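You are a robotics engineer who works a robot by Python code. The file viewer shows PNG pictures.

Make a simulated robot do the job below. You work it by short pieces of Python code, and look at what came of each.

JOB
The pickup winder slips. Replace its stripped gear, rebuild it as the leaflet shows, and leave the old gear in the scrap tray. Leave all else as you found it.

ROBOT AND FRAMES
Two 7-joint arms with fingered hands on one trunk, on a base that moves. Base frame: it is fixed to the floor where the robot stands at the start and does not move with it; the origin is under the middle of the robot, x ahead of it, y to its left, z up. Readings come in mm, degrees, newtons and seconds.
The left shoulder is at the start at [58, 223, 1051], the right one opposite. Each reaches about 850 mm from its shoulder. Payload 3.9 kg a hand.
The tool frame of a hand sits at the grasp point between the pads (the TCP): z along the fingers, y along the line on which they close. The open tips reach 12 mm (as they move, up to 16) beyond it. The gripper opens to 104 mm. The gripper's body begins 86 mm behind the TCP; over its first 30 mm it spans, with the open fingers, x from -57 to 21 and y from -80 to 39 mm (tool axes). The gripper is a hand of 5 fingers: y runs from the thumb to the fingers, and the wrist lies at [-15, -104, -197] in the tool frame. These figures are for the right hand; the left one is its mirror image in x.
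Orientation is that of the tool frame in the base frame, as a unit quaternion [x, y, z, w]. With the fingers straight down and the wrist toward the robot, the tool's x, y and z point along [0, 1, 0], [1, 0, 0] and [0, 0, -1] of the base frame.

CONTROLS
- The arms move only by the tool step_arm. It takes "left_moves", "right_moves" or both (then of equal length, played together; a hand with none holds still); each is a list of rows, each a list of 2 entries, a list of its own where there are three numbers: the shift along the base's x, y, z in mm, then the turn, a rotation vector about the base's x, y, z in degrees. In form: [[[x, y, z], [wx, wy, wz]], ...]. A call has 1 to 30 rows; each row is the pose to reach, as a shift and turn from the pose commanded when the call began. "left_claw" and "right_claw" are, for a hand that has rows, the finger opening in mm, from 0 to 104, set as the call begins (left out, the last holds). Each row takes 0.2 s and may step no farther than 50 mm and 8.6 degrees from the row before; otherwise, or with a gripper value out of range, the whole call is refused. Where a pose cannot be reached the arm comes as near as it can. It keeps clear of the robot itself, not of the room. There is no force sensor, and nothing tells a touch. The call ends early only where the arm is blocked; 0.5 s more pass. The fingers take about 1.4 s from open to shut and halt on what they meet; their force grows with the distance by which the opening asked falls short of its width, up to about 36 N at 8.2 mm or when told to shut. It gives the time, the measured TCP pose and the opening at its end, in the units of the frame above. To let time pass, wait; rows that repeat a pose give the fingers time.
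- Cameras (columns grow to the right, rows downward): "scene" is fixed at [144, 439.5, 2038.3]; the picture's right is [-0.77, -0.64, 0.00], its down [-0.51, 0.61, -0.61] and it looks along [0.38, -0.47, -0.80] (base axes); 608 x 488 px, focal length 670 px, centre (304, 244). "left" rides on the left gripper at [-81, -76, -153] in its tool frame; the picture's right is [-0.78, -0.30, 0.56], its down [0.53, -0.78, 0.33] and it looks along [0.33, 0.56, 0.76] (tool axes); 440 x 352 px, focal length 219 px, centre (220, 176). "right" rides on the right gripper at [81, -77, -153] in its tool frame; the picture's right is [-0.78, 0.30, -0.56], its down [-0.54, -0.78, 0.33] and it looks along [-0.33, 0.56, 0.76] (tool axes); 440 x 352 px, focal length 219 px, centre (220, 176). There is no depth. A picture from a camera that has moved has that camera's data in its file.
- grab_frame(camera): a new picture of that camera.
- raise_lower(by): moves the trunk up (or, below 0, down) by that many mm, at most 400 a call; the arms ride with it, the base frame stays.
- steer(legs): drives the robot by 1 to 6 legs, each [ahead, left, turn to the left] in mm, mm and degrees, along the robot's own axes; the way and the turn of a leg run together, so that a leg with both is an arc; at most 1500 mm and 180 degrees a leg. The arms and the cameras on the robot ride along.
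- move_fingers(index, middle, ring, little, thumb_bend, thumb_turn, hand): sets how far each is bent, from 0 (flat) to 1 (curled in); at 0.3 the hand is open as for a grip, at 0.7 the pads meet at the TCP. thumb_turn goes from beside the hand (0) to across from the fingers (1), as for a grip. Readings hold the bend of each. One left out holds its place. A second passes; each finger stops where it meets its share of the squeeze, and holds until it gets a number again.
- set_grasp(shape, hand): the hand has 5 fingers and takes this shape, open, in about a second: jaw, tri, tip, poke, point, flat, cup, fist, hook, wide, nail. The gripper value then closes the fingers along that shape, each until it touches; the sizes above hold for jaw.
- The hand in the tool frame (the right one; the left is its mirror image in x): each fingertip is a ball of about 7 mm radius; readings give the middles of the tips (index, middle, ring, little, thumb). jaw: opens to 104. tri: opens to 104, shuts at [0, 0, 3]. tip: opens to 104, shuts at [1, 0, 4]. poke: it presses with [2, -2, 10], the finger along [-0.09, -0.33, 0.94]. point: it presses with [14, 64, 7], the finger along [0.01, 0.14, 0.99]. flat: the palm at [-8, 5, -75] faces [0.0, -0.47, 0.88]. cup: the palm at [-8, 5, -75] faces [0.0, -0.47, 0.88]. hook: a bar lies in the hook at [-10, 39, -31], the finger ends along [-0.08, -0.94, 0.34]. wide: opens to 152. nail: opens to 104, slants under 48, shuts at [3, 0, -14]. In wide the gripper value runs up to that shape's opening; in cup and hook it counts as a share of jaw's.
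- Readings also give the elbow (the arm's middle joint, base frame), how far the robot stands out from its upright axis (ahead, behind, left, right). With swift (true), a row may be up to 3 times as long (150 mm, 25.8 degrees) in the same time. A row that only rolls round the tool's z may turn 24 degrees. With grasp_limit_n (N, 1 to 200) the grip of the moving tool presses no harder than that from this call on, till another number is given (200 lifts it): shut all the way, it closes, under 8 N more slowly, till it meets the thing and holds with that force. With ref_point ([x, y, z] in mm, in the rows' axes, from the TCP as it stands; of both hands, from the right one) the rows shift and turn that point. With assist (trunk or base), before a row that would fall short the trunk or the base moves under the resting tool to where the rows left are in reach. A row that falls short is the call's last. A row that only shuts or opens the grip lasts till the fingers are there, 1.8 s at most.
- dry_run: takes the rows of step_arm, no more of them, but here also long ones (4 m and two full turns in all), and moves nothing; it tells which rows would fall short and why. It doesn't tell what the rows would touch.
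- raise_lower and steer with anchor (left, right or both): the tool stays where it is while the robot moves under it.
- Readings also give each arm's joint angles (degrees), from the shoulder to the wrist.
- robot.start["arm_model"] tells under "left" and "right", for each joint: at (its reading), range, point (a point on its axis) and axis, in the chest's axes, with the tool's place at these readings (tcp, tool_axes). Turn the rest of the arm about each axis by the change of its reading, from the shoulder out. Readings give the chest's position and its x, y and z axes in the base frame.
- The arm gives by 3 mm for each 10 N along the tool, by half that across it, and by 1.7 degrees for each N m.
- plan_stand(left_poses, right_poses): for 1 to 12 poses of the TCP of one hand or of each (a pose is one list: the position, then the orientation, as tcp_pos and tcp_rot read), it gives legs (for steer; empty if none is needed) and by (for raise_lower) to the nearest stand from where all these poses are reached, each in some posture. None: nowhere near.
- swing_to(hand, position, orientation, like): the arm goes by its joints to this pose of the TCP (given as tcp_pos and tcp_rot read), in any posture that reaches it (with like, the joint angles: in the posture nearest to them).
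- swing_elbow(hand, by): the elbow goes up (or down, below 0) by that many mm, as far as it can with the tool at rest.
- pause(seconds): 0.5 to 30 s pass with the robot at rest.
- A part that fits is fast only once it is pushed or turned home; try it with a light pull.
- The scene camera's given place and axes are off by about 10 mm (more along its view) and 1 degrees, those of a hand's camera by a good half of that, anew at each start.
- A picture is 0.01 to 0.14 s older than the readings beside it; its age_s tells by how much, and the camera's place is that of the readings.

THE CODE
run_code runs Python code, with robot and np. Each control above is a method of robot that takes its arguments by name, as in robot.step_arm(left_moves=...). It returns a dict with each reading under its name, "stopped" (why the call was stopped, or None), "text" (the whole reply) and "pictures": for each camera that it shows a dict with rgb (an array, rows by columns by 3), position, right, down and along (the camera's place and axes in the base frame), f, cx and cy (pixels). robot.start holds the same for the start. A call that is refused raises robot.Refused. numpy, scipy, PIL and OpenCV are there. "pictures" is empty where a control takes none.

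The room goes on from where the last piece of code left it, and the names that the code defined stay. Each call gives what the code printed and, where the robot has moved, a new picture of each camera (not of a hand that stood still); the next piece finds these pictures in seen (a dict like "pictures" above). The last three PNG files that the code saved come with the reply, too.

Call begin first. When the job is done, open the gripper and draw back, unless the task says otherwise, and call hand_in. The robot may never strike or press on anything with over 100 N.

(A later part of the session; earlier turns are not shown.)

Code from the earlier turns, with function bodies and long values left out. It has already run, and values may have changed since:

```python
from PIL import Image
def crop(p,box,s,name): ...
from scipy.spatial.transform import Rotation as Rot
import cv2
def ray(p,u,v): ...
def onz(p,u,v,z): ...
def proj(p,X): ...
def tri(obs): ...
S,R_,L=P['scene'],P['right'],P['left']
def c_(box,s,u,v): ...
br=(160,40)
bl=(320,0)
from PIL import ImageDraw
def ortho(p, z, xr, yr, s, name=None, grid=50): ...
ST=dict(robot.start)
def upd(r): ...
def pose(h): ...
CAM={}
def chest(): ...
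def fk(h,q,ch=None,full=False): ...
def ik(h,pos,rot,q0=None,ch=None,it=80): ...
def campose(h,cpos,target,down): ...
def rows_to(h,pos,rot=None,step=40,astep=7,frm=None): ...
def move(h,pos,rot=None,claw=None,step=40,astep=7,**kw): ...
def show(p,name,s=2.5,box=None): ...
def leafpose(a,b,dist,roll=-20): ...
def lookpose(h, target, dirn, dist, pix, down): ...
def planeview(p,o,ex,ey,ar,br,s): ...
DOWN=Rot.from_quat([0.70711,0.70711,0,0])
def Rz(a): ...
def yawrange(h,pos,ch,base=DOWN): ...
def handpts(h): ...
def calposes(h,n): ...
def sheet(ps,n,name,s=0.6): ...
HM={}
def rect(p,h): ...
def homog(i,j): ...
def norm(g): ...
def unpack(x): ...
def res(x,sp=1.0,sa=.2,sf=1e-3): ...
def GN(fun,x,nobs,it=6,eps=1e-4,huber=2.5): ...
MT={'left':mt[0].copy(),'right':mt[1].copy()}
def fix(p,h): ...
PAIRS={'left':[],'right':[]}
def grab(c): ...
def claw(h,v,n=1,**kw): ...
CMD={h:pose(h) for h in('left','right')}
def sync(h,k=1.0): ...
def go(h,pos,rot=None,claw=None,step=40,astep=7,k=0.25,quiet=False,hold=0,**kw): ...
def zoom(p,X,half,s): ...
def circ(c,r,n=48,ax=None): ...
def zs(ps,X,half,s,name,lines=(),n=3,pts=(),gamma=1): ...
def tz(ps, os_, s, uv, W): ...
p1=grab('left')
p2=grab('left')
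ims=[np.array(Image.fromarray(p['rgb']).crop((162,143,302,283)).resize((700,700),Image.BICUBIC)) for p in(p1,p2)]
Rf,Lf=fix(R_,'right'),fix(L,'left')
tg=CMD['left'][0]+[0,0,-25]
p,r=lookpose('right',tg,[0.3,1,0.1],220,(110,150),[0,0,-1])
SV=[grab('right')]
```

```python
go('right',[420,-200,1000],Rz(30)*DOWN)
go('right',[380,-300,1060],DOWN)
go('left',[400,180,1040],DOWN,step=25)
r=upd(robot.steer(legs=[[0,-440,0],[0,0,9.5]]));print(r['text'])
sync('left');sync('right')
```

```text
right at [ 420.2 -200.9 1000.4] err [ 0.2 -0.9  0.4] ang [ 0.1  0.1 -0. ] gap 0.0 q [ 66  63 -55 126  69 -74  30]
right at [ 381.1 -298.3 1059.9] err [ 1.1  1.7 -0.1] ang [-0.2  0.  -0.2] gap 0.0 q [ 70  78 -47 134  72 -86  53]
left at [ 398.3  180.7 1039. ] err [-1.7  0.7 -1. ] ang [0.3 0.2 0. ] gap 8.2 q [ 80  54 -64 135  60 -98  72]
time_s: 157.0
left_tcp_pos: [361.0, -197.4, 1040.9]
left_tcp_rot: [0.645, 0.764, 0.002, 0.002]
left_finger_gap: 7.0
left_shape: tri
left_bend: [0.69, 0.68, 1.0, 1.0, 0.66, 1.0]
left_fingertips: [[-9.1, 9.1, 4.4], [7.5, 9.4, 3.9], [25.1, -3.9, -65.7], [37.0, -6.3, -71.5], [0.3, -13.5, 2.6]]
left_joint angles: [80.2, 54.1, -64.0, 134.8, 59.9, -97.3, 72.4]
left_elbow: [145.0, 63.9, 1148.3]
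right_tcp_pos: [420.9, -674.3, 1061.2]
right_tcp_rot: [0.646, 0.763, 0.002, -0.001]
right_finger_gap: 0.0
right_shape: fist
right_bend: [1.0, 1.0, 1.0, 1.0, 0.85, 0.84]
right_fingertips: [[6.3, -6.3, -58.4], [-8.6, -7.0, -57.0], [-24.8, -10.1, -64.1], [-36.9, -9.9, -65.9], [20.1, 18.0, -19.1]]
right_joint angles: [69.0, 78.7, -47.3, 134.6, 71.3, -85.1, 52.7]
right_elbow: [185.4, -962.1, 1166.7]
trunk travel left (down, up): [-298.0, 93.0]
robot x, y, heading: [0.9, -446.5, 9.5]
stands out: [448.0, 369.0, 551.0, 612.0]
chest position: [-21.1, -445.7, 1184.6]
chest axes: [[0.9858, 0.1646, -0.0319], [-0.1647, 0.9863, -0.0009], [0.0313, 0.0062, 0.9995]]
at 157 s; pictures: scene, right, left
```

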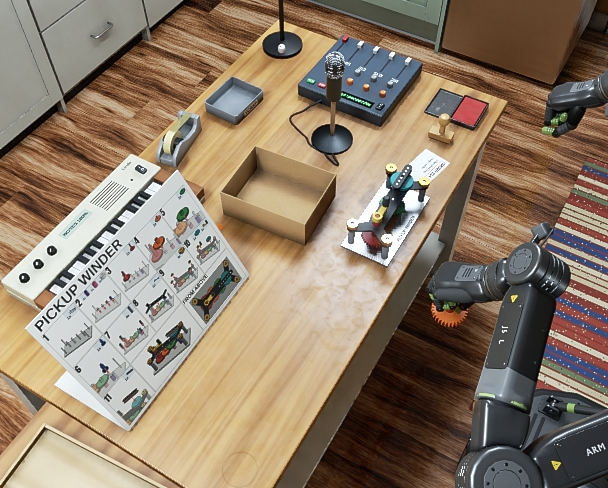

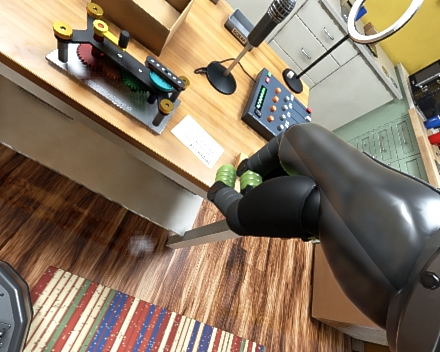

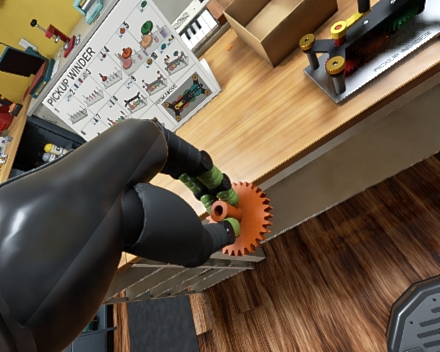

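```python
r=upd(robot.steer(legs=[[180,0,0]]));print(ST['robot x, y, heading'],ST['chest position'])
sync('left');sync('right')
WC=np.array([654,-444,807.]);WA_=9.6
def Wp(a,b,z=0): return WC+Rz(WA_).apply([a,b,z])
p,r=lookpose('right',[650,-650,802],[0.45,0.1,-1],270,(130,130),[-1,0,0]);print(p,ik('right',p,r))
go('right',p+[0,0,60],r);go('right',p,r);N1=grab('right')
ortho(N1,802,(580,720),(-740,-560),5,'a.png',0)
```

```text
[173.2, -413.4, 9.7] [155.8, -417.3, 1183.5]
[ 544.6 -728.1  865.8] (array([ 39.2,  96.4, -65.6, 132.3,  49.5, -53.3,  97.3]), np.float64(2.2737367544323206e-13), np.float64(3.4027046037981144e-14), np.float64(11.688281734054186))
right at [ 546.  -727.1  926.1] err [1.4 1.  0.3] ang [-0.  -0.1 -0. ] gap 0.0 q [ 50 101 -64 136  62 -60  90]
right at [ 545.6 -729.1  864.9] err [ 1.  -1.  -0.9] ang [-0.   0.   0.1] gap 0.0 q [ 44  96 -70 133  50 -54  97]
at 163 s; pictures: scene, right, left, a.png
```

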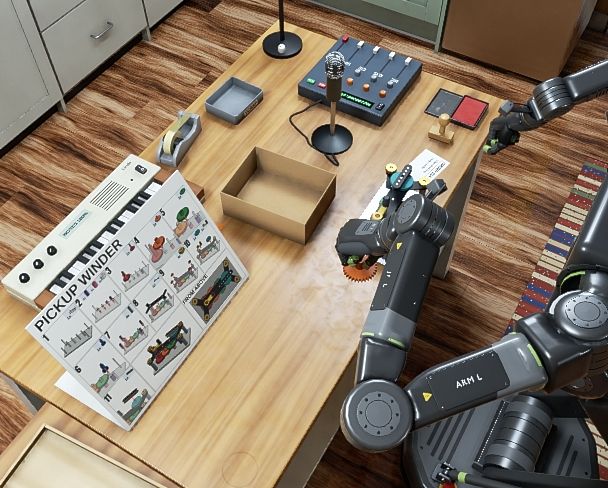

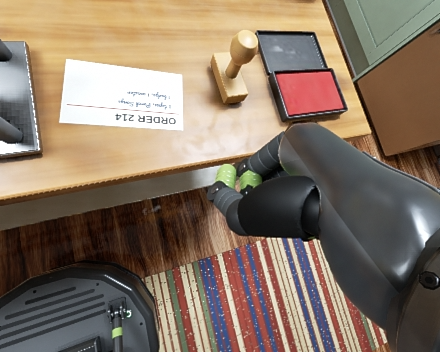

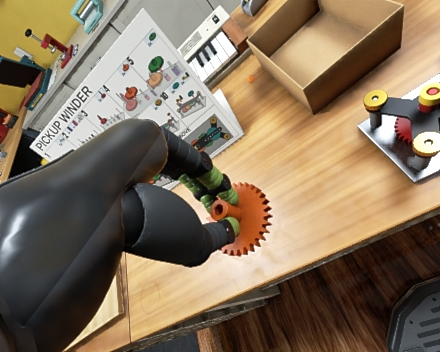

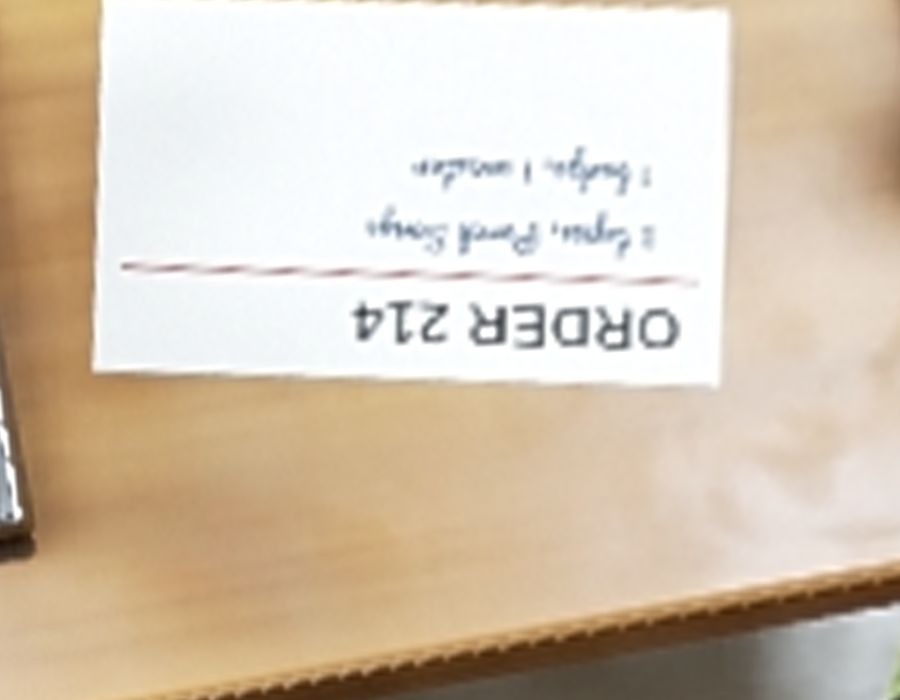

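```python
go('left',Wp(-90,380,200),Rz(0)*DOWN,step=25)
go('right',Wp(-130,-200,190),Rz(10)*DOWN)
WV=[]
for a,b,z,yw in[(-70,-110,150,10),(-70,-20,150,10),(-50,-100,150,-30),(-20,-30,150,-60),(20,60,150,-75),(-40,20,160,-20),(-60,-130,150,50),(-10,-150,150,90),(40,-110,150,130),(20,-40,150,100),(-40,-40,150,60)]:
    p=Wp(a,b,z);r=Rz(yw+WA_)*DOWN
    q,e,an,m=ik('right',p,r)
    if e>1 or m<3: print('skip',a,b,yw);continue
    go('right',p,r,quiet=True);WV.append(grab('right'))
sheet(WV,4,'a.png',.9)
```

```text
left at [ 500.8  -84.1 1006.2] err [-1.1  0.2 -0.8] ang [ 0.1 -0.2  0.1] gap 5.6 q [ 70  80 -61 137  65 -72  50]
right at [ 559.3 -663.6  996.6] err [ 0.1 -0.7 -0.4] ang [-0.5  0.1 -0. ] gap 0.0 q [ 55  92 -51 144  62 -69  57]
at 188 s; pictures: scene, right, left, a.png
```

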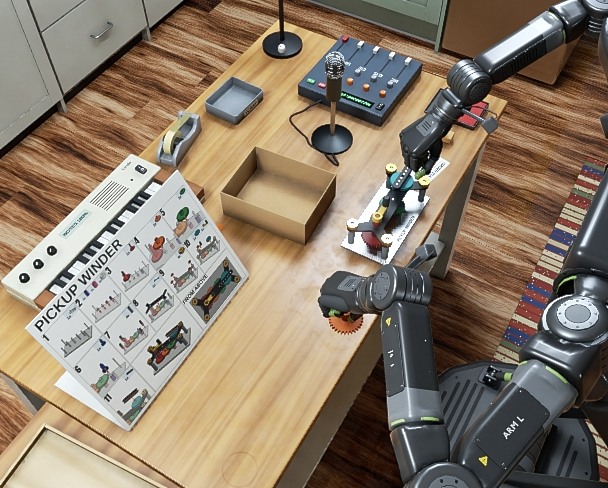

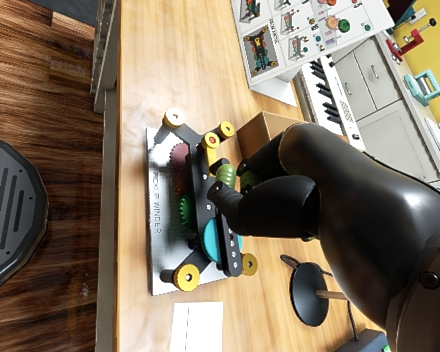

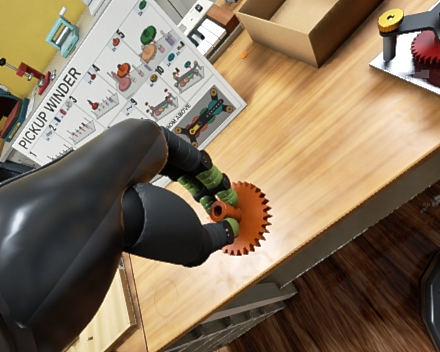

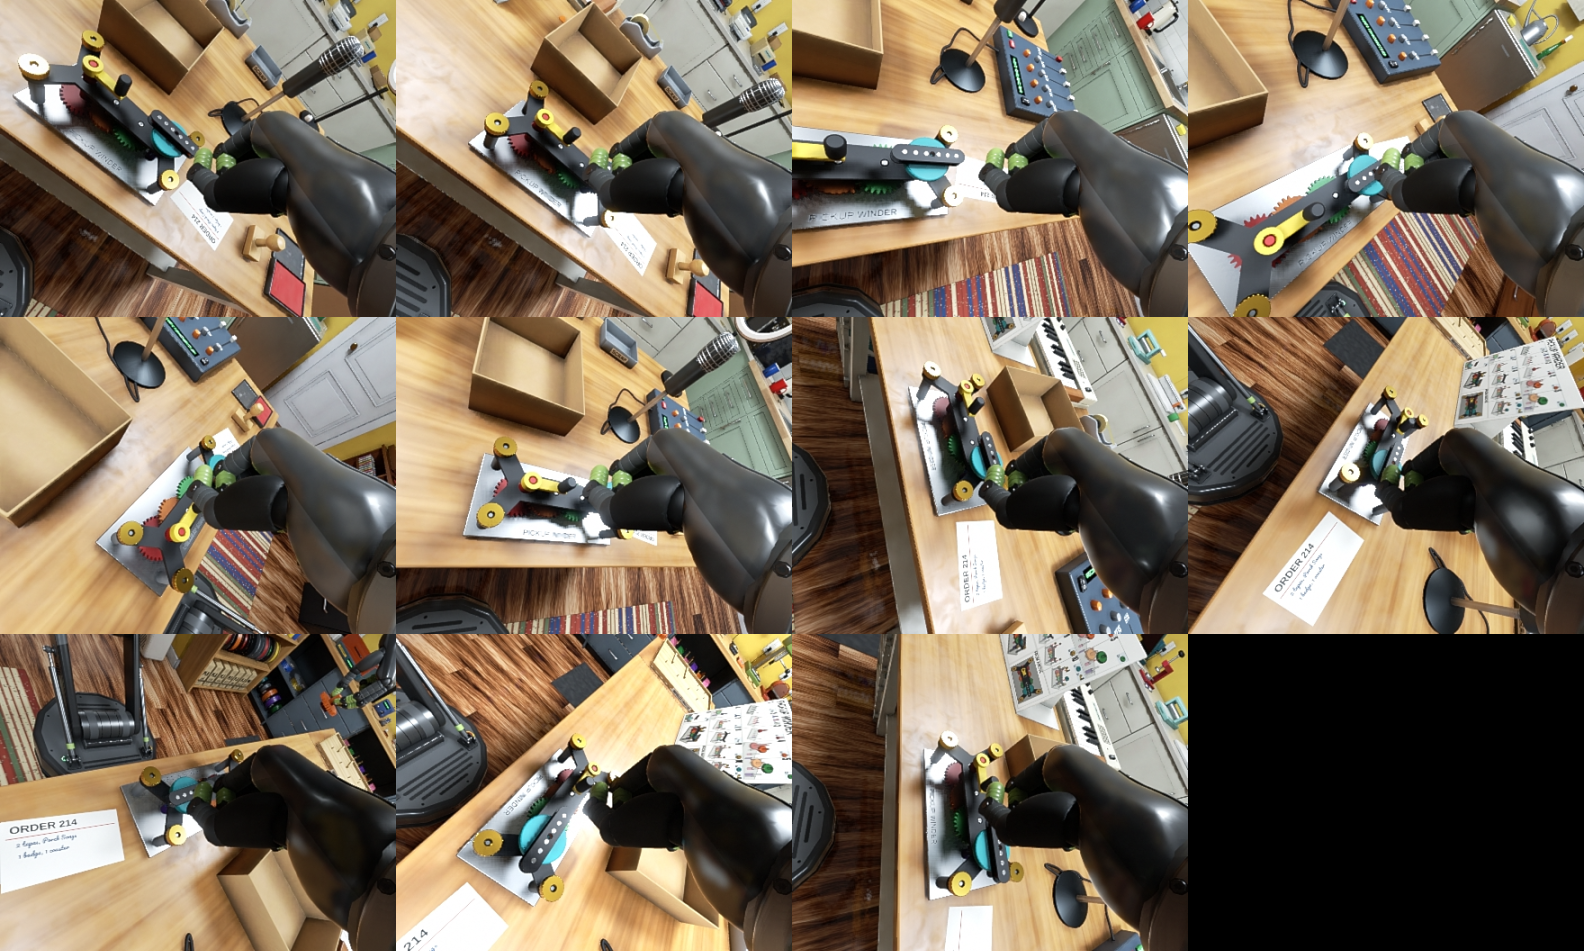

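```python
EXW=Rz(WA_).apply([1,0,0]);EYW=Rz(WA_).apply([0,1,0])
def patch(p,X,half,s,gamma=1):
    # top-down patch centred on X; up = +x(base), right = -y
    n=int(2*half*s);t=(np.arange(n)+0.5)/s-half
    G=np.stack([X[0]-t[:,None]+0*t,X[1]-t[None,:]+0*t[:,None],np.full((n,n),X[2])],-1)
    uv=proj(p,G).astype(np.float32)
    im=cv2.remap(p['rgb'],uv[...,0]-0.5,uv[...,1]-0.5,cv2.INTER_CUBIC)
    if gamma!=1: im=(255*(im/255.)**gamma).astype(np.uint8)
    return im
def patches(ps,Xs,half,s,name,rad=(),gamma=1):
    ims=[]
    for X in Xs:
        for i,p in enumerate(ps):
            im=Image.fromarray(patch(p,X,half,s,gamma));d=ImageDraw.Draw(im);c=half*s-0.5
            for r in rad: d.ellipse([c-r*s,c-r*s,c+r*s,c+r*s],outline='cyan')
            d.line([(c-3,c),(c+3,c)],fill='magenta');d.line([(c,c-3),(c,c+3)],fill='magenta');d.text((1,1),str(i),fill='red');ims.append(np.array(im))
    sheet(ims,len(ps),name,1)
NUT={'NL':np.array([593.6,-351.5,878.5]),'FL':np.array([678.3,-336.7,878.5])}
NUT['NR']=NUT['NL']-EYW*205;NUT['FR']=NUT['FL']-EYW*205
patches(WV,NUT.values(),24,3,'a.png',[13])
show(WV[0],'b.png',5,(0,20,260,240));show(WV[2],'c.png',5,(0,120,260,260))
```

```text
at 188 s; pictures: a.png, b.png, c.png
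```

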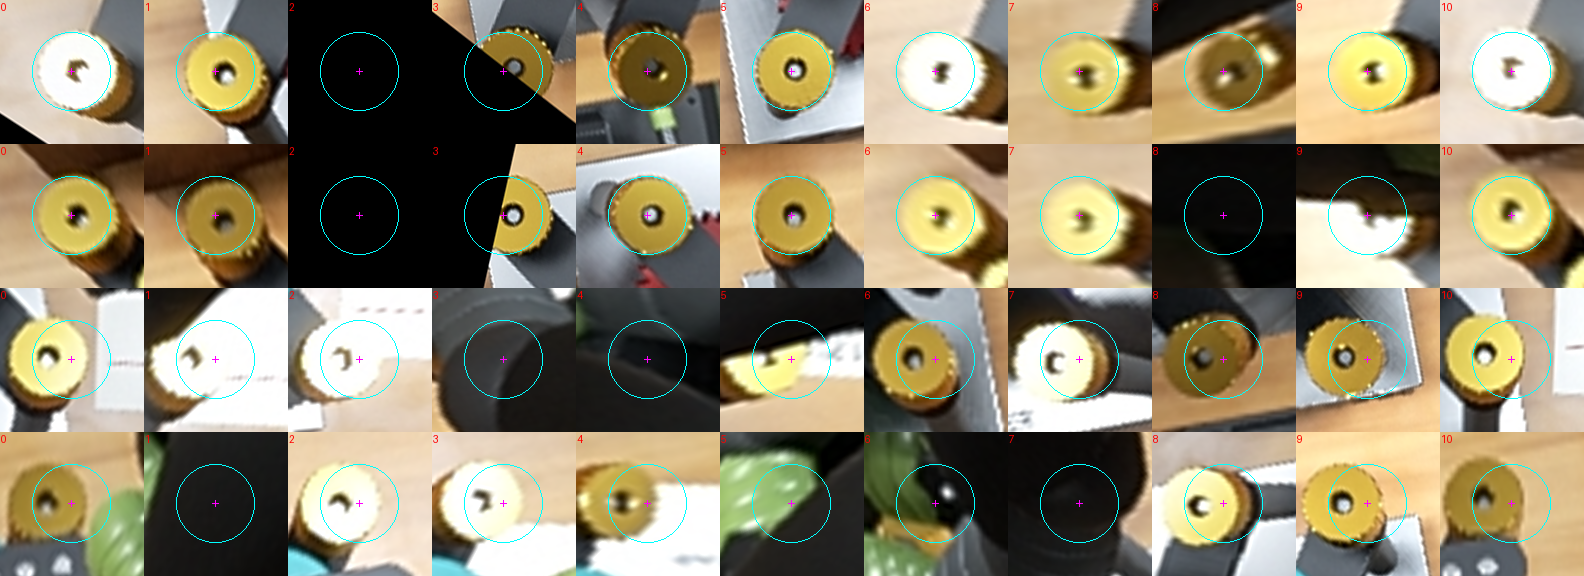

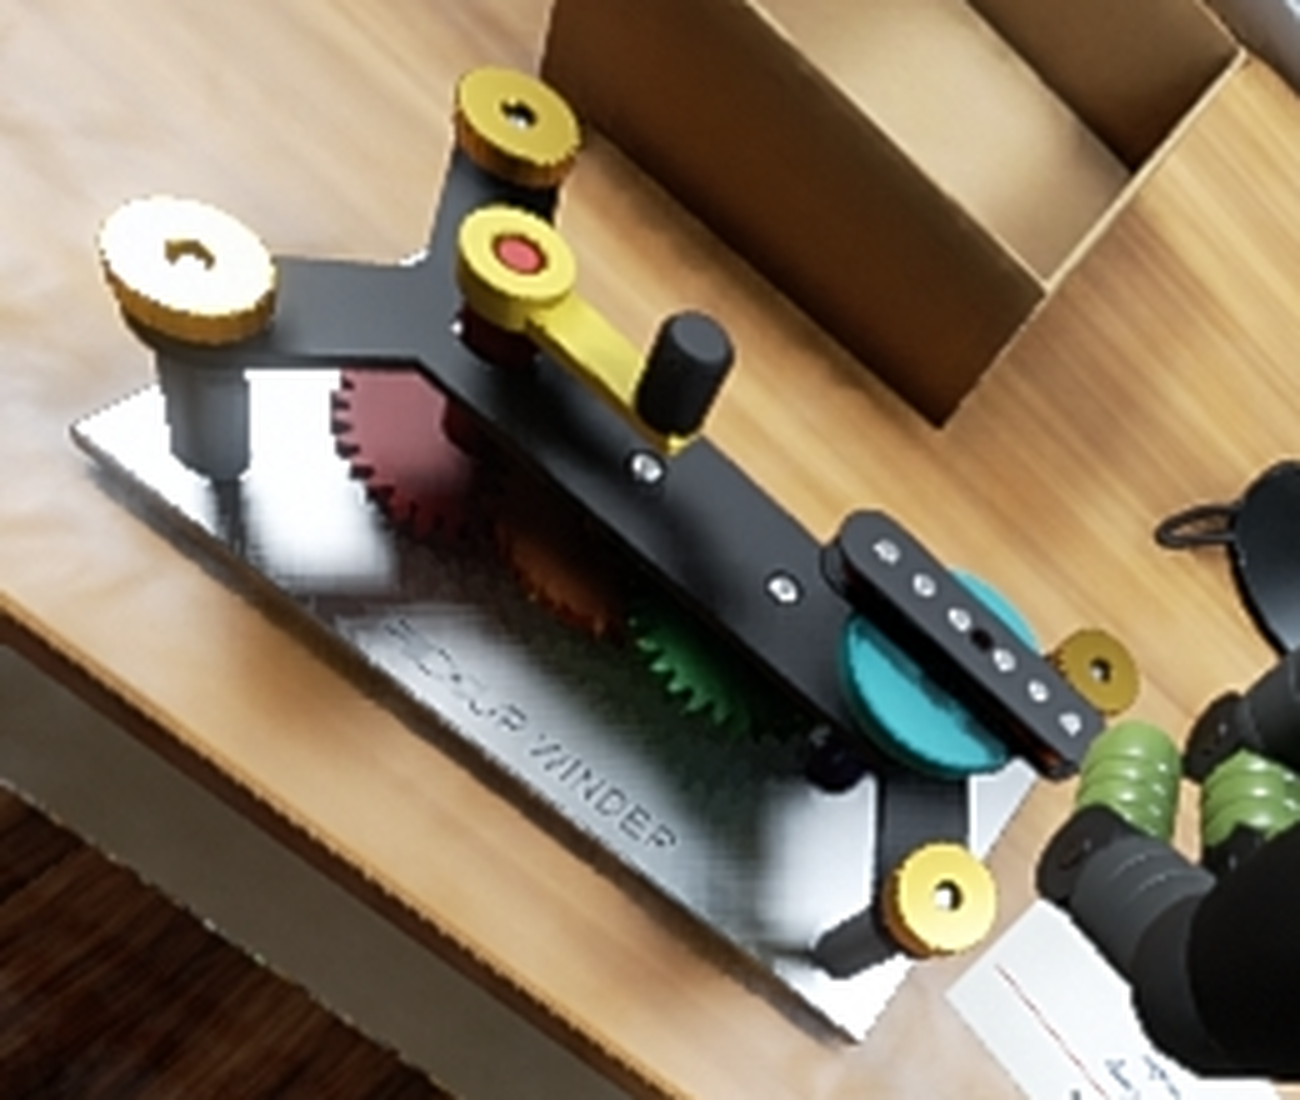

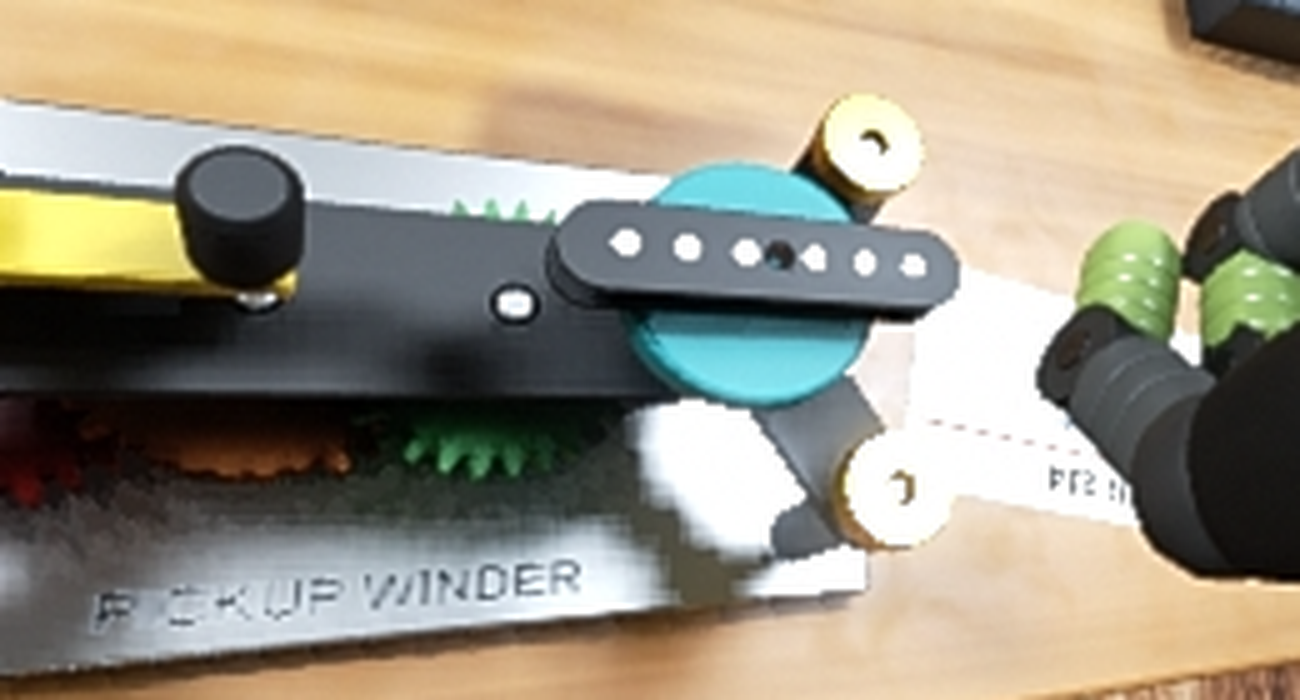

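```python
def ptri(ps,X,half,s,picks):
    # picks: {view index:(u,v) in the sheet of patches}
    W=2*half*s;obs=[]
    for i,(u,v) in picks.items():
        Q=np.array([X[0]-((v%W)+0.5)/s+half,X[1]-((u%W)+0.5)/s+half,X[2]]);obs.append((ps[i],*proj(ps[i],Q)))
    return tri(obs)
# rough points from views 0 and 2
A=lambda u,v:(WV[0],u/5,20+v/5);B=lambda u,v:(WV[2],u/5,120+v/5)
for n,o in dict(knob=[A(696,340),B(238,183)],bobc=[A(981,638),B(780,255)],pole1=[A(887,550),B(626,241)],pole6=[A(1071,721),B(913,264)],ax3=[A(783,588),B(515,303)],NR=[A(945,897),B(900,487)],FR=[A(1101,671),B(873,143)],cornerNR=[A(860,1040),B(868,590)]).items(): print(n,tri(o))
c1=onz(N1,60,122,802);c2=onz(N1,184,130,802)
patches(WV+[N1],[c1,c2],12,5,'a.png')
patches(WV,[Wp(0,60,90),Wp(0,19,113),Wp(0,-65,98)],24,3,'b.png')
```

```text
knob (array([ 649.4, -420.9,  913.9]), [array([0.8, 0.2]), array([-1.2,  0.5])])
bobc (array([ 662.5, -504.4,  908.3]), [array([0.4, 0. ]), array([-0.4,  0.3])])
pole1 (array([ 657.8, -476.4,  908. ]), [array([0.5, 0.1]), array([-0.5,  0.3])])
pole6 (array([ 668.2, -532.6,  907.8]), [array([0.5, 0. ]), array([-0.4,  0.3])])
ax3 (array([ 655.5, -463.6,  869.1]), [array([0.5, 0.1]), array([-0.5,  0.3])])
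NR (array([ 627.1, -545.5,  880.9]), [array([0.5, 0. ]), array([-0.5,  0.3])])
FR (array([ 710.3, -530.6,  881.3]), [array([0.2, 0. ]), array([-0.2,  0.1])])
cornerNR (array([ 613.9, -566.3,  817.3]), [array([0.2, 0. ]), array([-0.2,  0.1])])
at 188 s; pictures: a.png, b.png
```

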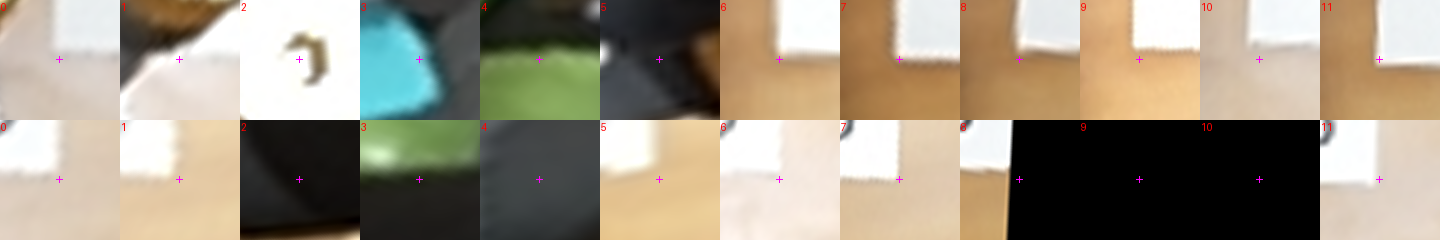

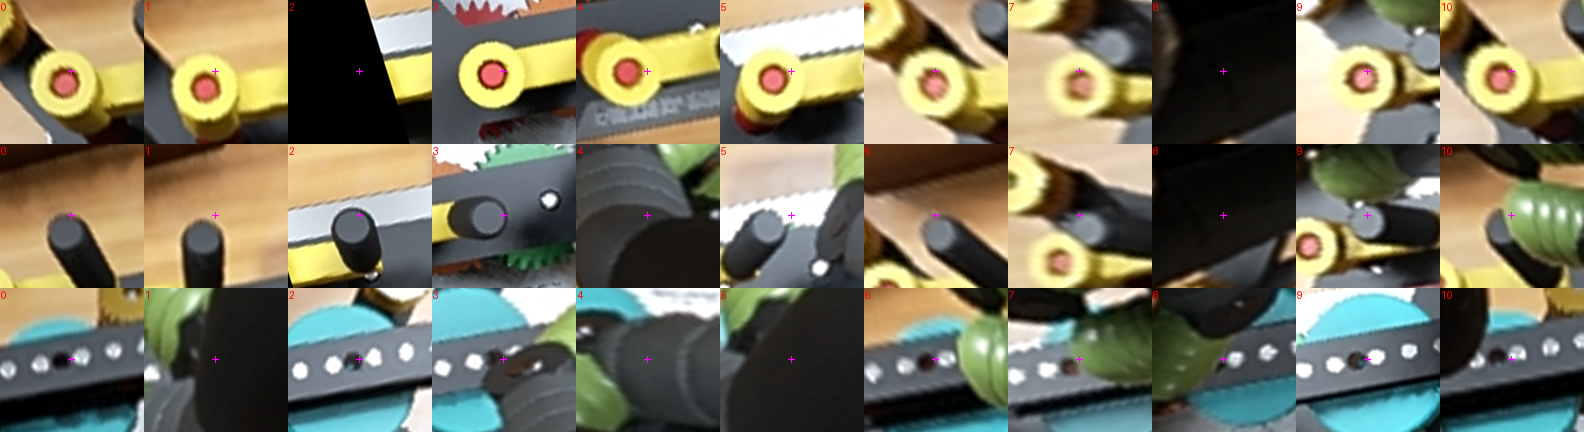

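```python
def vis(p,X,mask=None,mg=6):
    uv=proj(p,X);u,v=uv
    if not(mg<u<440-mg and mg<v<352-mg): return False
    mk=HM[p['hand']] if mask is None else mask
    return mk[int(v)-mg:int(v)+mg,int(u)-mg:int(u)+mg].min()>0
def match(p,X,tmpl,half,s,sr=4):
    g=patch(p,X,half+sr,s).astype(np.float32)
    g=cv2.GaussianBlur(g,(0,0),s*0.4)
    c=cv2.matchTemplate(g,tmpl,cv2.TM_CCOEFF_NORMED);i,j=np.unravel_index(c.argmax(),c.shape)
    if not(0<i<c.shape[0]-1 and 0<j<c.shape[1]-1): return None,0
    di=0.5*(c[i-1,j]-c[i+1,j])/(c[i-1,j]-2*c[i,j]+c[i+1,j]);dj=0.5*(c[i,j-1]-c[i,j+1])/(c[i,j-1]-2*c[i,j]+c[i,j+1])
    return X+np.array([-(i+di)/s+sr,-(j+dj)/s+sr,0]),c[i,j]
def tmplof(p,X,half,s): return cv2.GaussianBlur(patch(p,X,half+2,s).astype(np.float32),(0,0),s*0.4)[2*s:-2*s,2*s:-2*s].copy()
VS=WV+[N1]
FT={}
for k,(u,v) in enumerate([(60,122),(184,130),(65,59),(183,73),(120,118),(145,119),(168,121),(130,103),(160,103),(160,88)]): FT['note%d'%k]=(onz(N1,u,v,802),11,6)
for k in range(6): FT['pole%d'%k]=(onz(WV[2],[626,687,746,815,864,913][k]/5,120+[241,246,252,258,262,264][k]/5,906),2,4)
FT['stub']=(Wp(0,60,90)+[-1,4,0],3,8)
FT['NL']=(np.array([593.7,-352.6,878.5]),5,14);FT['FL']=(np.array([678.2,-338,878.5]),5,14)
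FT['NR']=(NUT['NR']+[0.7,7.5,0],9,14);FT['FR']=(NUT['FR']+[0.3,8.5,0],9,14)
FT['ax3']=(onz(WV[2],515/5,120+303/5,866),2,5)
def BA(VS,FT,thr=.8,rounds=2,fitmount=True):
    names=list(FT);Xs=np.array([FT[n][0] for n in names]);refuv=[proj(VS[FT[n][1]],FT[n][0]) for n in names]
    cur=VS
    for rd in range(rounds):
        O=[]
        for j,n in enumerate(names):
            _,ri,half=FT[n];Xr=onz(cur[ri],*refuv[j],Xs[j][2]);T=tmplof(cur[ri],Xr,half,4)
            for i,p in enumerate(cur):
                if vis(p,Xr):
                    Q,c=match(p,Xr,T,half,4)
                    if c>thr: O.append((i,j,*proj(p,Q)))
        O=np.array(O);vi=O[:,0].astype(int);pj=O[:,1].astype(int);nv=len(VS)
        VP=np.array([p['position'] for p in VS]);VR=Rot.from_matrix([np.stack([p['right'],p['down'],p['along']],1) for p in VS])
        def cams(x):
            mt=x[:6];dv=x[6:6+6*nv].reshape(nv,6)
            return VP+VR.apply(mt[:3]+dv[:,:3]),VR*Rot.from_rotvec(mt[3:]+dv[:,3:],degrees=True)
        X0=Xs.copy()
        def f(x):
            Pv,Rv=cams(x);X=x[6+6*nv:].reshape(-1,3);Y=Rv[vi].inv().apply(X[pj]-Pv[vi])
            r=np.c_[220+218.8*Y[:,0]/Y[:,2],176+218.8*Y[:,1]/Y[:,2]]-O[:,2:]
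            return np.r_[r.ravel()/.2,(x[6:6+6*nv].reshape(nv,6)/[.55,.55,.55,.06,.06,.06]).ravel(),x[:6]/np.array([.6,.6,1,.06,.06,.08])*(1 if fitmount else 100),(X-X0).ravel()/30]
        x,cov=GN(f,np.r_[np.zeros(6+6*nv),Xs.ravel()],2*len(O),5)
        Xs=x[6+6*nv:].reshape(-1,3);Pv,Rv=cams(x);M=Rv.as_matrix()
        cur=[{**p,'position':Pv[i],'right':M[i][:,0],'down':M[i][:,1],'along':M[i][:,2]} for i,p in enumerate(VS)]
    print('obs',len(O),'rms',np.median(np.abs(f(x)[:2*len(O)]))*.2*1.48,'mount',np.round(x[:6],2).tolist(),'dv sd',np.round(x[6:6+6*nv].reshape(nv,6).std(0),2).tolist())
    for j,n in enumerate(names): print(n,Xs[j],(pj==j).sum())
    return dict(zip(names,Xs)),cur,x[:6]
PT,VSr,dm=BA(VS,FT)
```

```text
obs 83 rms 0.05404439145831702 mount [0.11, 0.14, -1.18, -0.02, 0.02, 0.16] dv sd [0.52, 0.49, 0.23, 0.03, 0.03, 0.02]
note0 [ 649.2 -579.   800.8] 6
note1 [ 645.4 -705.8  801.4] 5
note2 [ 724.2 -579.2  800.8] 5
note3 [ 721.4 -706.5  803.9] 4
note4 [ 657.  -635.6  800.7] 6
note5 [ 657.5 -661.9  800.7] 4
note6 [ 656.4 -687.6  800.6] 5
note7 [ 676.4 -645.8  800.6] 5
note8 [ 679.1 -679.   800.8] 5
note9 [ 698.8 -679.3  800.9] 5
pole0 [ 659.4 -475.8  905.1] 3
pole1 [ 661.2 -486.6  905.3] 4
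pole2 [ 662.7 -497.5  905.8] 3
pole3 [ 665.2 -511.4  905.6] 3
pole4 [ 667.2 -521.9  905.4] 2
pole5 [ 669.5 -532.8  905.5] 3
stub [ 642.  -379.9  894.4] 7
NL [ 593.1 -353.1  878.4] 1
FL [ 678.1 -338.7  878.4] 1
NR [ 627.7 -546.4  878.5] 1
FR [ 712.3 -530.8  878.2] 1
ax3 [ 657.1 -462.6  865.9] 4
at 188 s; pictures: none, as the robot has not moved
```

```python
MT['right']=MT['right']+dm
WC=np.array([653.0,-442.1,800.]);WA_=10.15
EXW=Rz(WA_).apply([1,0,0]);EYW=Rz(WA_).apply([0,1,0])
def toW(X): return Rz(-WA_).apply(np.array(X)-WC)
def onaxis(p,u,v,xy):
    o,d=ray(p,u,v);t=((np.array(xy[:2])-o[:2])@d[:2])/(d[:2]@d[:2]);return o+t*d
sv=fix(SV[0]['raw'],'right')
for n,(u,v) in dict(top=(420,170),bot=(408,492),gl=(122,358),gr=(673,400)).items(): print(n,onaxis(sv,56+u/7,83+v/7,[430,60]))
for h in PAIRS:
    a=np.array([x[0] for x in PAIRS[h]]);b=Rot.concatenate([x[1] for x in PAIRS[h]]);print(h,len(a),a.mean(0),a.std(0),(b*b.mean().inv()).as_rotvec(degrees=True).std(0),np.degrees((b.mean()*CAM[h][1].inv()).magnitude()))
def gearlines(top,ax=(0,0,1),hub=21):
    ax=np.array(ax,float);ax/=np.linalg.norm(ax)
    return [circ(top,8,ax=ax),circ(top-ax*hub,32,ax=ax),circ(top-ax*(hub+8),32,ax=ax),circ(top-ax*(hub+18),14,ax=ax)]
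zs([sv],tg,60,7,'a.png',gearlines(np.array([429,60,1023.5]),(0.05,0,1)))
```

```text
top [ 429.8   60.1 1027. ]
bot [428.4  60.5 985.6]
gl [398.4  65.3 999.7]
gr [457.7  46.4 999.1]
left 7 [ -81.6  -76.6 -152.2] [0.8 0.9 0.7] [0.1 0.1 0.1] 0.04124732981822394
right 17 [  80.9  -77.  -154. ] [0.8 1.1 1. ] [0.1 0.1 0.1] 0.15073379444167762
at 188 s; pictures: a.png
```

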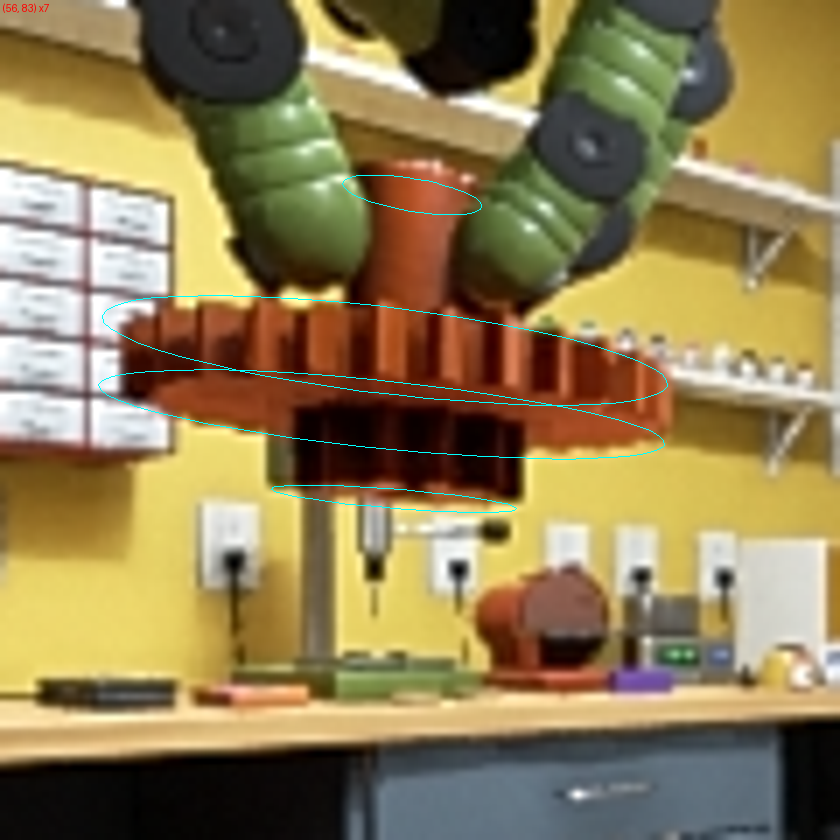

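```python
for h in PAIRS:
    CAM[h]=(CAM[h][0],Rot.concatenate([x[1] for x in PAIRS[h]]).mean())
go('right',Wp(-100,-130,200),Rz(20)*DOWN,quiet=True)
SP=Wp(-50,265,0)
go('left',SP+[0,0,80],Rz(0)*DOWN,step=25)
go('left',SP+[0,0,42],step=10)
go('left',SP+[0,0,34.2],step=3,k=0)
p1=grab('left')
claw('left',40,3)
go('left',SP+[0,0,70],step=10,k=0)
p2=grab('left')
zs([p1,p2],SP+[0,0,20],60,5,'a.png',gearlines(SP+[0,0,40.3]))
```

```text
left at [ 556.8 -190.3  879.8] err [-0.3 -0.2 -0.2] ang [0. 0. 0.] gap 6.6 q [ 61  53 -75 129  36 -77  66]
left at [ 556.7 -190.   842. ] err [-0.4  0.1  0. ] ang [-0.  0. -0.] gap 6.6 q [ 57  52 -77 126  30 -73  67]
left at [ 557.3 -189.8  835.3] err [0.2 0.3 1.1] ang [-0.1 -0.1 -0. ] gap 6.6 q [ 56  52 -78 125  28 -72  67]
left at [ 555.3 -190.4  870.8] err [-1.8 -0.3  0.8] ang [-0.  0. -0.] gap 38.8 q [ 59  53 -75 129  34 -76  66]
at 199 s; pictures: scene, right, left, a.png
```

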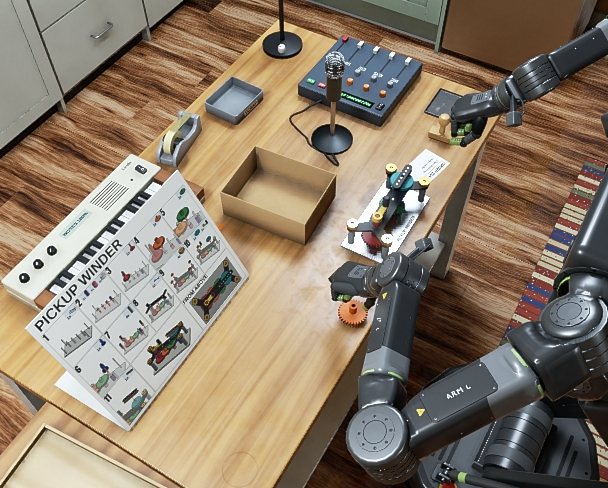

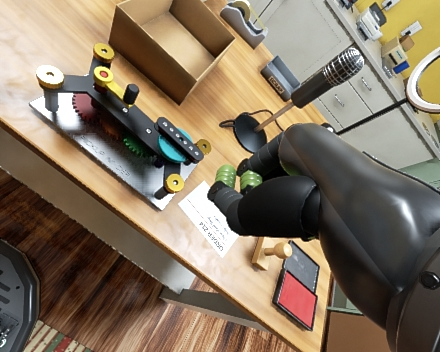

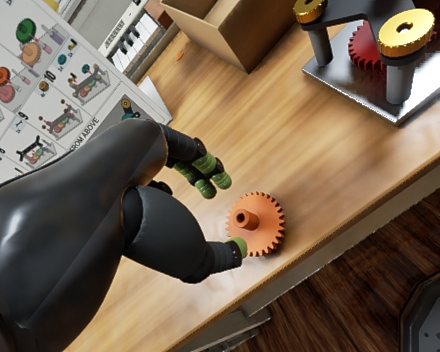

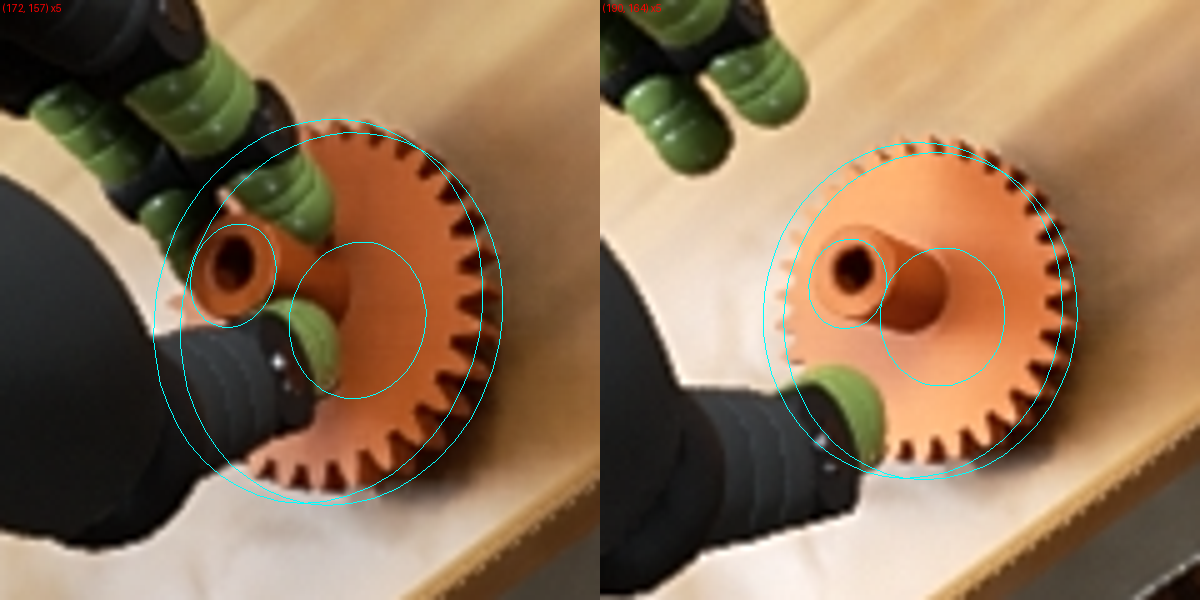

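```python
go('left',SP+[0,0,150],quiet=True)
upd(robot.set_grasp(shape='fist',hand='left'))
OBST={'desk':([-113,-560,-100],[700,1300,0]),'winder':([-62,-118,0],[62,118,118]),'box':([110,-30,0],[420,230,85]),'leaf':([180,270,0],[400,760,275]),'mic':([175,-240,0],[290,-120,310]),'parts':([-90,130,0],[130,330,45]),'stamp':([-70,-480,0],[120,-280,80])}
def spheres(h,p,r,q=None):
    s=1 if h=='right' else -1
    L=[[s*x,y,z,20] for x in(-38,8) for y in(-32,21) for z in(-32,-70,-110)]+[[-15*s,-50,-130,45],[-15*s,-80,-165,48],[-15*s,-104,-197,58],[s*85,-80,-160,28],[s*45,-95,-180,20]]
    L=np.array(L,float);W=np.c_[p+r.apply(L[:,:3]),L[:,3]]
    if q is not None:
        _,_,pts,_=fk(h,q,None,True);wr=p+r.apply([-15*s,-104,-197])
        W=np.vstack([W]+[np.r_[wr+(pts[3]-wr)*t,55] for t in(.2,.4,.6,.8,1)])
    return W
def clearance(W,skip=()):
    Q=toW(W[:,:3]);best=(1e9,None)
    for n,(lo,hi) in OBST.items():
        if n in skip: continue
        d=(np.linalg.norm(np.maximum(0,np.maximum(np.array(lo)-Q,Q-np.array(hi))),axis=1)-W[:,3]).min()
        if d<best[0]: best=(d,n)
    return best
def other(h): return 'left' if h=='right' else 'right'
def findview(h,tg,az,el,dist,avoid=None,mincl=25,n=1,pixs=None):
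    # az: direction of view in the winder frame (0 = ahead, -90 = to the right), el: degrees down
    d=Rz(WA_+az).apply([np.cos(np.radians(el)),0,-np.sin(np.radians(el))]);out=[]
    o=other(h);Wo=spheres(o,*CMD[o],ST[o+'_joint angles']) if avoid is None else avoid
    for pix in pixs or [(320,100),(345,176),(330,260),(250,70),(370,100),(370,250)]:
        px=pix if h=='left' else (440-pix[0],pix[1])
        for roll in range(-150,181,30):
            p,r=lookpose(h,tg,d,dist,px,Rot.from_rotvec(d*np.radians(roll)).apply([0,0,-1]))
            W=spheres(h,p,r);c=clearance(W)[0]
            if c<mincl: continue
            if (np.linalg.norm(W[:,None,:3]-Wo[None,:,:3],axis=2)-W[:,None,3]-Wo[None,:,3]).min()<mincl: continue
            q,e,a,m=ik(h,p,r,it=40)
            if e>1 or a>.5 or m<8: continue
            W=spheres(h,p,r,q);c=clearance(W)[0];c2=(np.linalg.norm(W[:,None,:3]-Wo[None,:,:3],axis=2)-W[:,None,3]-Wo[None,:,3]).min()
            if min(c,c2)<mincl: continue
            out.append((min(c,60)+min(c2,60)*.5+min(m,30)-np.degrees((r*CMD[h][1].inv()).magnitude())*.3,p,r,pix,roll,round(c),round(c2),np.round(q)))
    out.sort(key=lambda t:-t[0])
    for t in out[:n]: print('view',toW(t[1]),t[3:])
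    return (out[0][1],out[0][2]) if out else None
def pathclear(h,p,r,frm=None,skip=()):
    p0,r0=frm or CMD[h];w=(r*r0.inv()).as_rotvec()
    return min(clearance(spheres(h,p0+(p-p0)*t,Rot.from_rotvec(w*t)*r0),skip) for t in np.linspace(0,1,15))
for az,el,ds in[(0,10,190),(-30,10,190),(-90,15,200),(-60,10,190)]:
    print(az);v=findview('left',Wp(0,50,70),az,el,ds,n=2)
```

```text
0
view [-29.1  63.  206.3] ((370, 100), 120, 55, 73, array([  64.,    4., -103.,  111.,  -39., -106.,   -1.]))
view [-33.2 125.8 182.9] ((370, 100), 90, 31, 128, array([ 42.,  12., -86., 117., -59., -98.,  13.]))
-30
view [-18.7  75.7 206.3] ((370, 100), 120, 55, 134, array([  68.,   28., -105.,  125.,  -45.,  -68.,   11.]))
view [ 22.6 173.6 131.6] ((370, 100), 60, 33, 232, array([ 47.,  40., -85., 121., -49., -64.,  64.]))
-90
view [ 75.8  82.9 187.9] ((370, 100), 90, 39, 207, array([ 63.,  34., -74.,  80., -13.,  43.,  17.]))
view [ 34.2  69.3 188.3] ((320, 100), 120, 44, 173, array([ 60.,  37., -71.,  93., -33.,  37.,   7.]))
-60
view [ 49.1 116.6 182.9] ((370, 100), 90, 27, 209, array([ 30.,  35., -47., 109., -74.,   7.,  58.]))
view [ 19.7  84.2 184.5] ((320, 100), 120, 27, 166, array([ 63.,  42., -90., 115., -53., -18.,  28.]))
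at 201 s; pictures: scene, left
```

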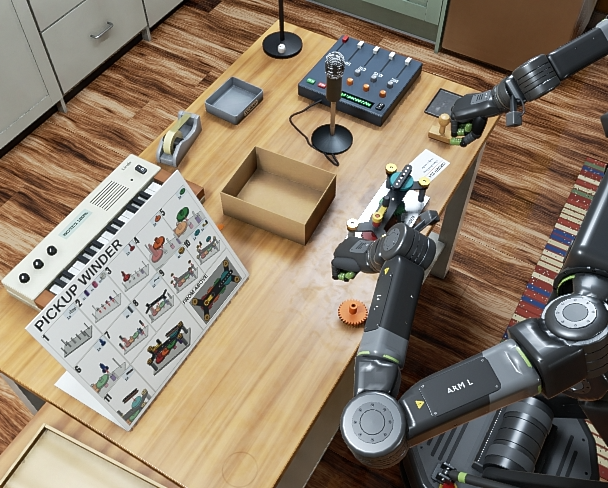

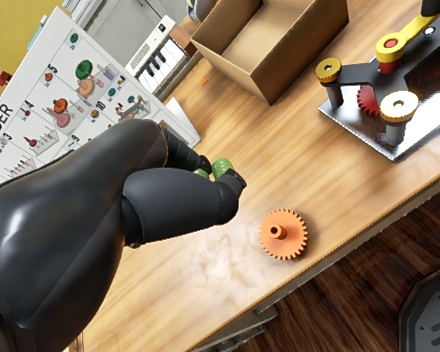

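```python
PX=[(320,100),(345,176),(330,260),(250,70),(380,90),(390,176),(380,260),(300,50),(160,55)]
Wo=np.vstack([spheres('right',Wp(0,b,z),Rz(yw+WA_)*DOWN) for b in(-60,20) for z in(80,140) for yw in(20,60)])
for az,el,ds in[(0,12,230),(-25,12,230),(-50,12,230),(-70,12,240),(-90,18,260)]:
    print(az);v=findview('left',Wp(0,20,70),az,el,ds,avoid=Wo,n=2,pixs=PX,mincl=20)
```

```text
0
view [-98.2 154.6  77.5] ((380, 90), 30, 27, 52, array([  8.,   8., -67., 116., -76., -93.,  64.]))
view [-75.9 136.5 113.6] ((390, 176), 30, 23, 40, array([ 16.,  14., -75., 114., -82., -90.,  77.]))
-25
view [-19.5 157.6 113.6] ((390, 176), 30, 21, 64, array([ 31.,  36., -78., 120., -66., -67.,  95.]))
view [-116.3  -47.2   75.1] ((380, 260), 180, 49, 56, array([  76.,    3., -113.,  117.,   12.,  -66.,  -47.]))
-50
view [ 40.4 163.4 145. ] ((380, 90), 60, 41, 64, array([ 44.,  47., -73., 117., -47., -32.,  67.]))
view [-162.7    4.5  103.1] ((380, 90), -150, 63, 89, array([ -9.,   9., -34., 124.,  47., -50., 138.]))
-70
view [ 83.7 150.1 147.1] ((380, 90), 60, 41, 76, array([ 42.,  41., -57.,  99., -23.,   9.,  44.]))
view [ 45.8 124.3 200. ] ((380, 90), 90, 43, 40, array([ 34.,  37., -45., 106., -51.,  18.,  41.]))
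-90
view [123.1 124.1 162.6] ((380, 90), 60, 50, 81, array([  81.,   35., -102.,   74.,   18.,   38.,   26.]))
view [ 78.7 107.4 214.1] ((380, 90), 90, 72, 46, array([ 70.,  39., -80.,  84.,  -7.,  41.,  16.]))
at 201 s; pictures: none, as the robot has not moved
```

```python
def viewpose(h,tg,az,el,dist,pix,roll):
    d=Rz(WA_+az).apply([np.cos(np.radians(el)),0,-np.sin(np.radians(el))])
    px=pix if h=='left' else (440-pix[0],pix[1])
    return lookpose(h,tg,d,dist,px,Rot.from_rotvec(d*np.radians(roll)).apply([0,0,-1]))
def upright(p,X,half,s,gamma=1,lines=(),pts=(),hv=None):
    # virtual upright camera looking at X; s px per mm at X
    o=p['position'];al=np.array(X)-o;D=np.linalg.norm(al);al/=D;rt=np.cross(al,[0,0,1]);rt/=np.linalg.norm(rt);dn=np.cross(al,rt)
    hv=hv or half
    im=planeview(p,np.array(X,float),rt,-dn,(-half,half),(-hv,hv),s)
    if gamma!=1: im=(255*(im/255.)**gamma).astype(np.uint8)
    vc=dict(position=o,right=rt,down=dn,along=al,f=D*s,cx=half*s,cy=hv*s)
    im=Image.fromarray(im);d=ImageDraw.Draw(im)
    for Ln in lines: d.line([tuple(q) for q in proj(vc,Ln)],fill='cyan')
    for Q in pts:
        u,v=proj(vc,Q); d.line([(u-5,v),(u+5,v)],fill='magenta');d.line([(u,v-5),(u,v+5)],fill='magenta')
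    vc['rgb']=np.array(im);return vc
def save(v,name): Image.fromarray(v['rgb']).save(name)
OB1=viewpose('left',Wp(0,20,70),-25,12,230,(390,176),30)
go('left',Wp(-40,230,220),quiet=True)
print(pathclear('left',OB1[0]+[0,0,90],OB1[1]))
print(robot.dry_run(left_moves=rows_to('left',OB1[0]+[0,0,90],OB1[1],frm=CMD['left']))['text'])
```

```text
(np.float64(63.05419964357009), 'winder')
every row is in reach
left fingertips at the last pose, as now bent (base frame): [[552.0, -293.0, 1026.0], [552.0, -278.0, 1024.0], [547.0, -263.0, 1023.0], [544.0, -251.0, 1026.0], [597.0, -309.0, 1028.0]]
at 202 s; pictures: scene, left
```

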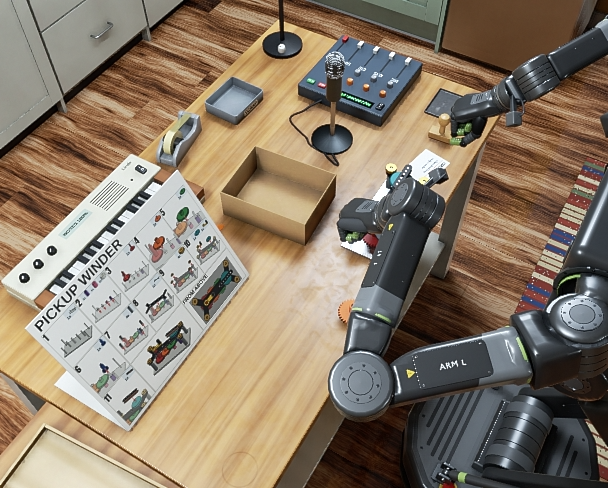

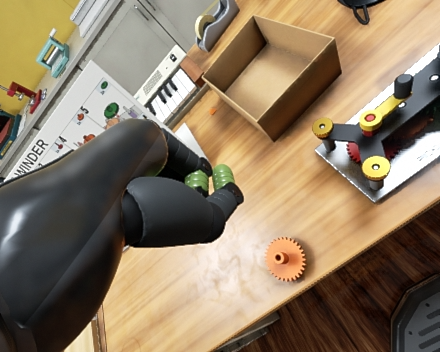

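```python
go('left',OB1[0]+[0,0,90],OB1[1])
print(clearance(spheres('left',*OB1,ST['left_joint angles'])))
go('left',*OB1,step=20)
s1=grab('left')
save(upright(s1,Wp(0,30,70),130,5,gamma=.7,hv=75),'a.png')
```

```text
left at [ 605.8 -292.2 1002.4] err [-0.2 -1.8 -1.2] ang [-0.   0.2  0.1] gap 0.2 q [ 54  39 -91 132 -48 -82  90]
(np.float64(20.953265880245077), 'winder')
left at [ 606.1 -289.7  914.4] err [0.1 0.7 0.8] ang [ 0.1 -0.2 -0.1] gap 0.2 q [ 47  37 -97 120 -61 -79 102]
at 206 s; pictures: scene, left, a.png
```

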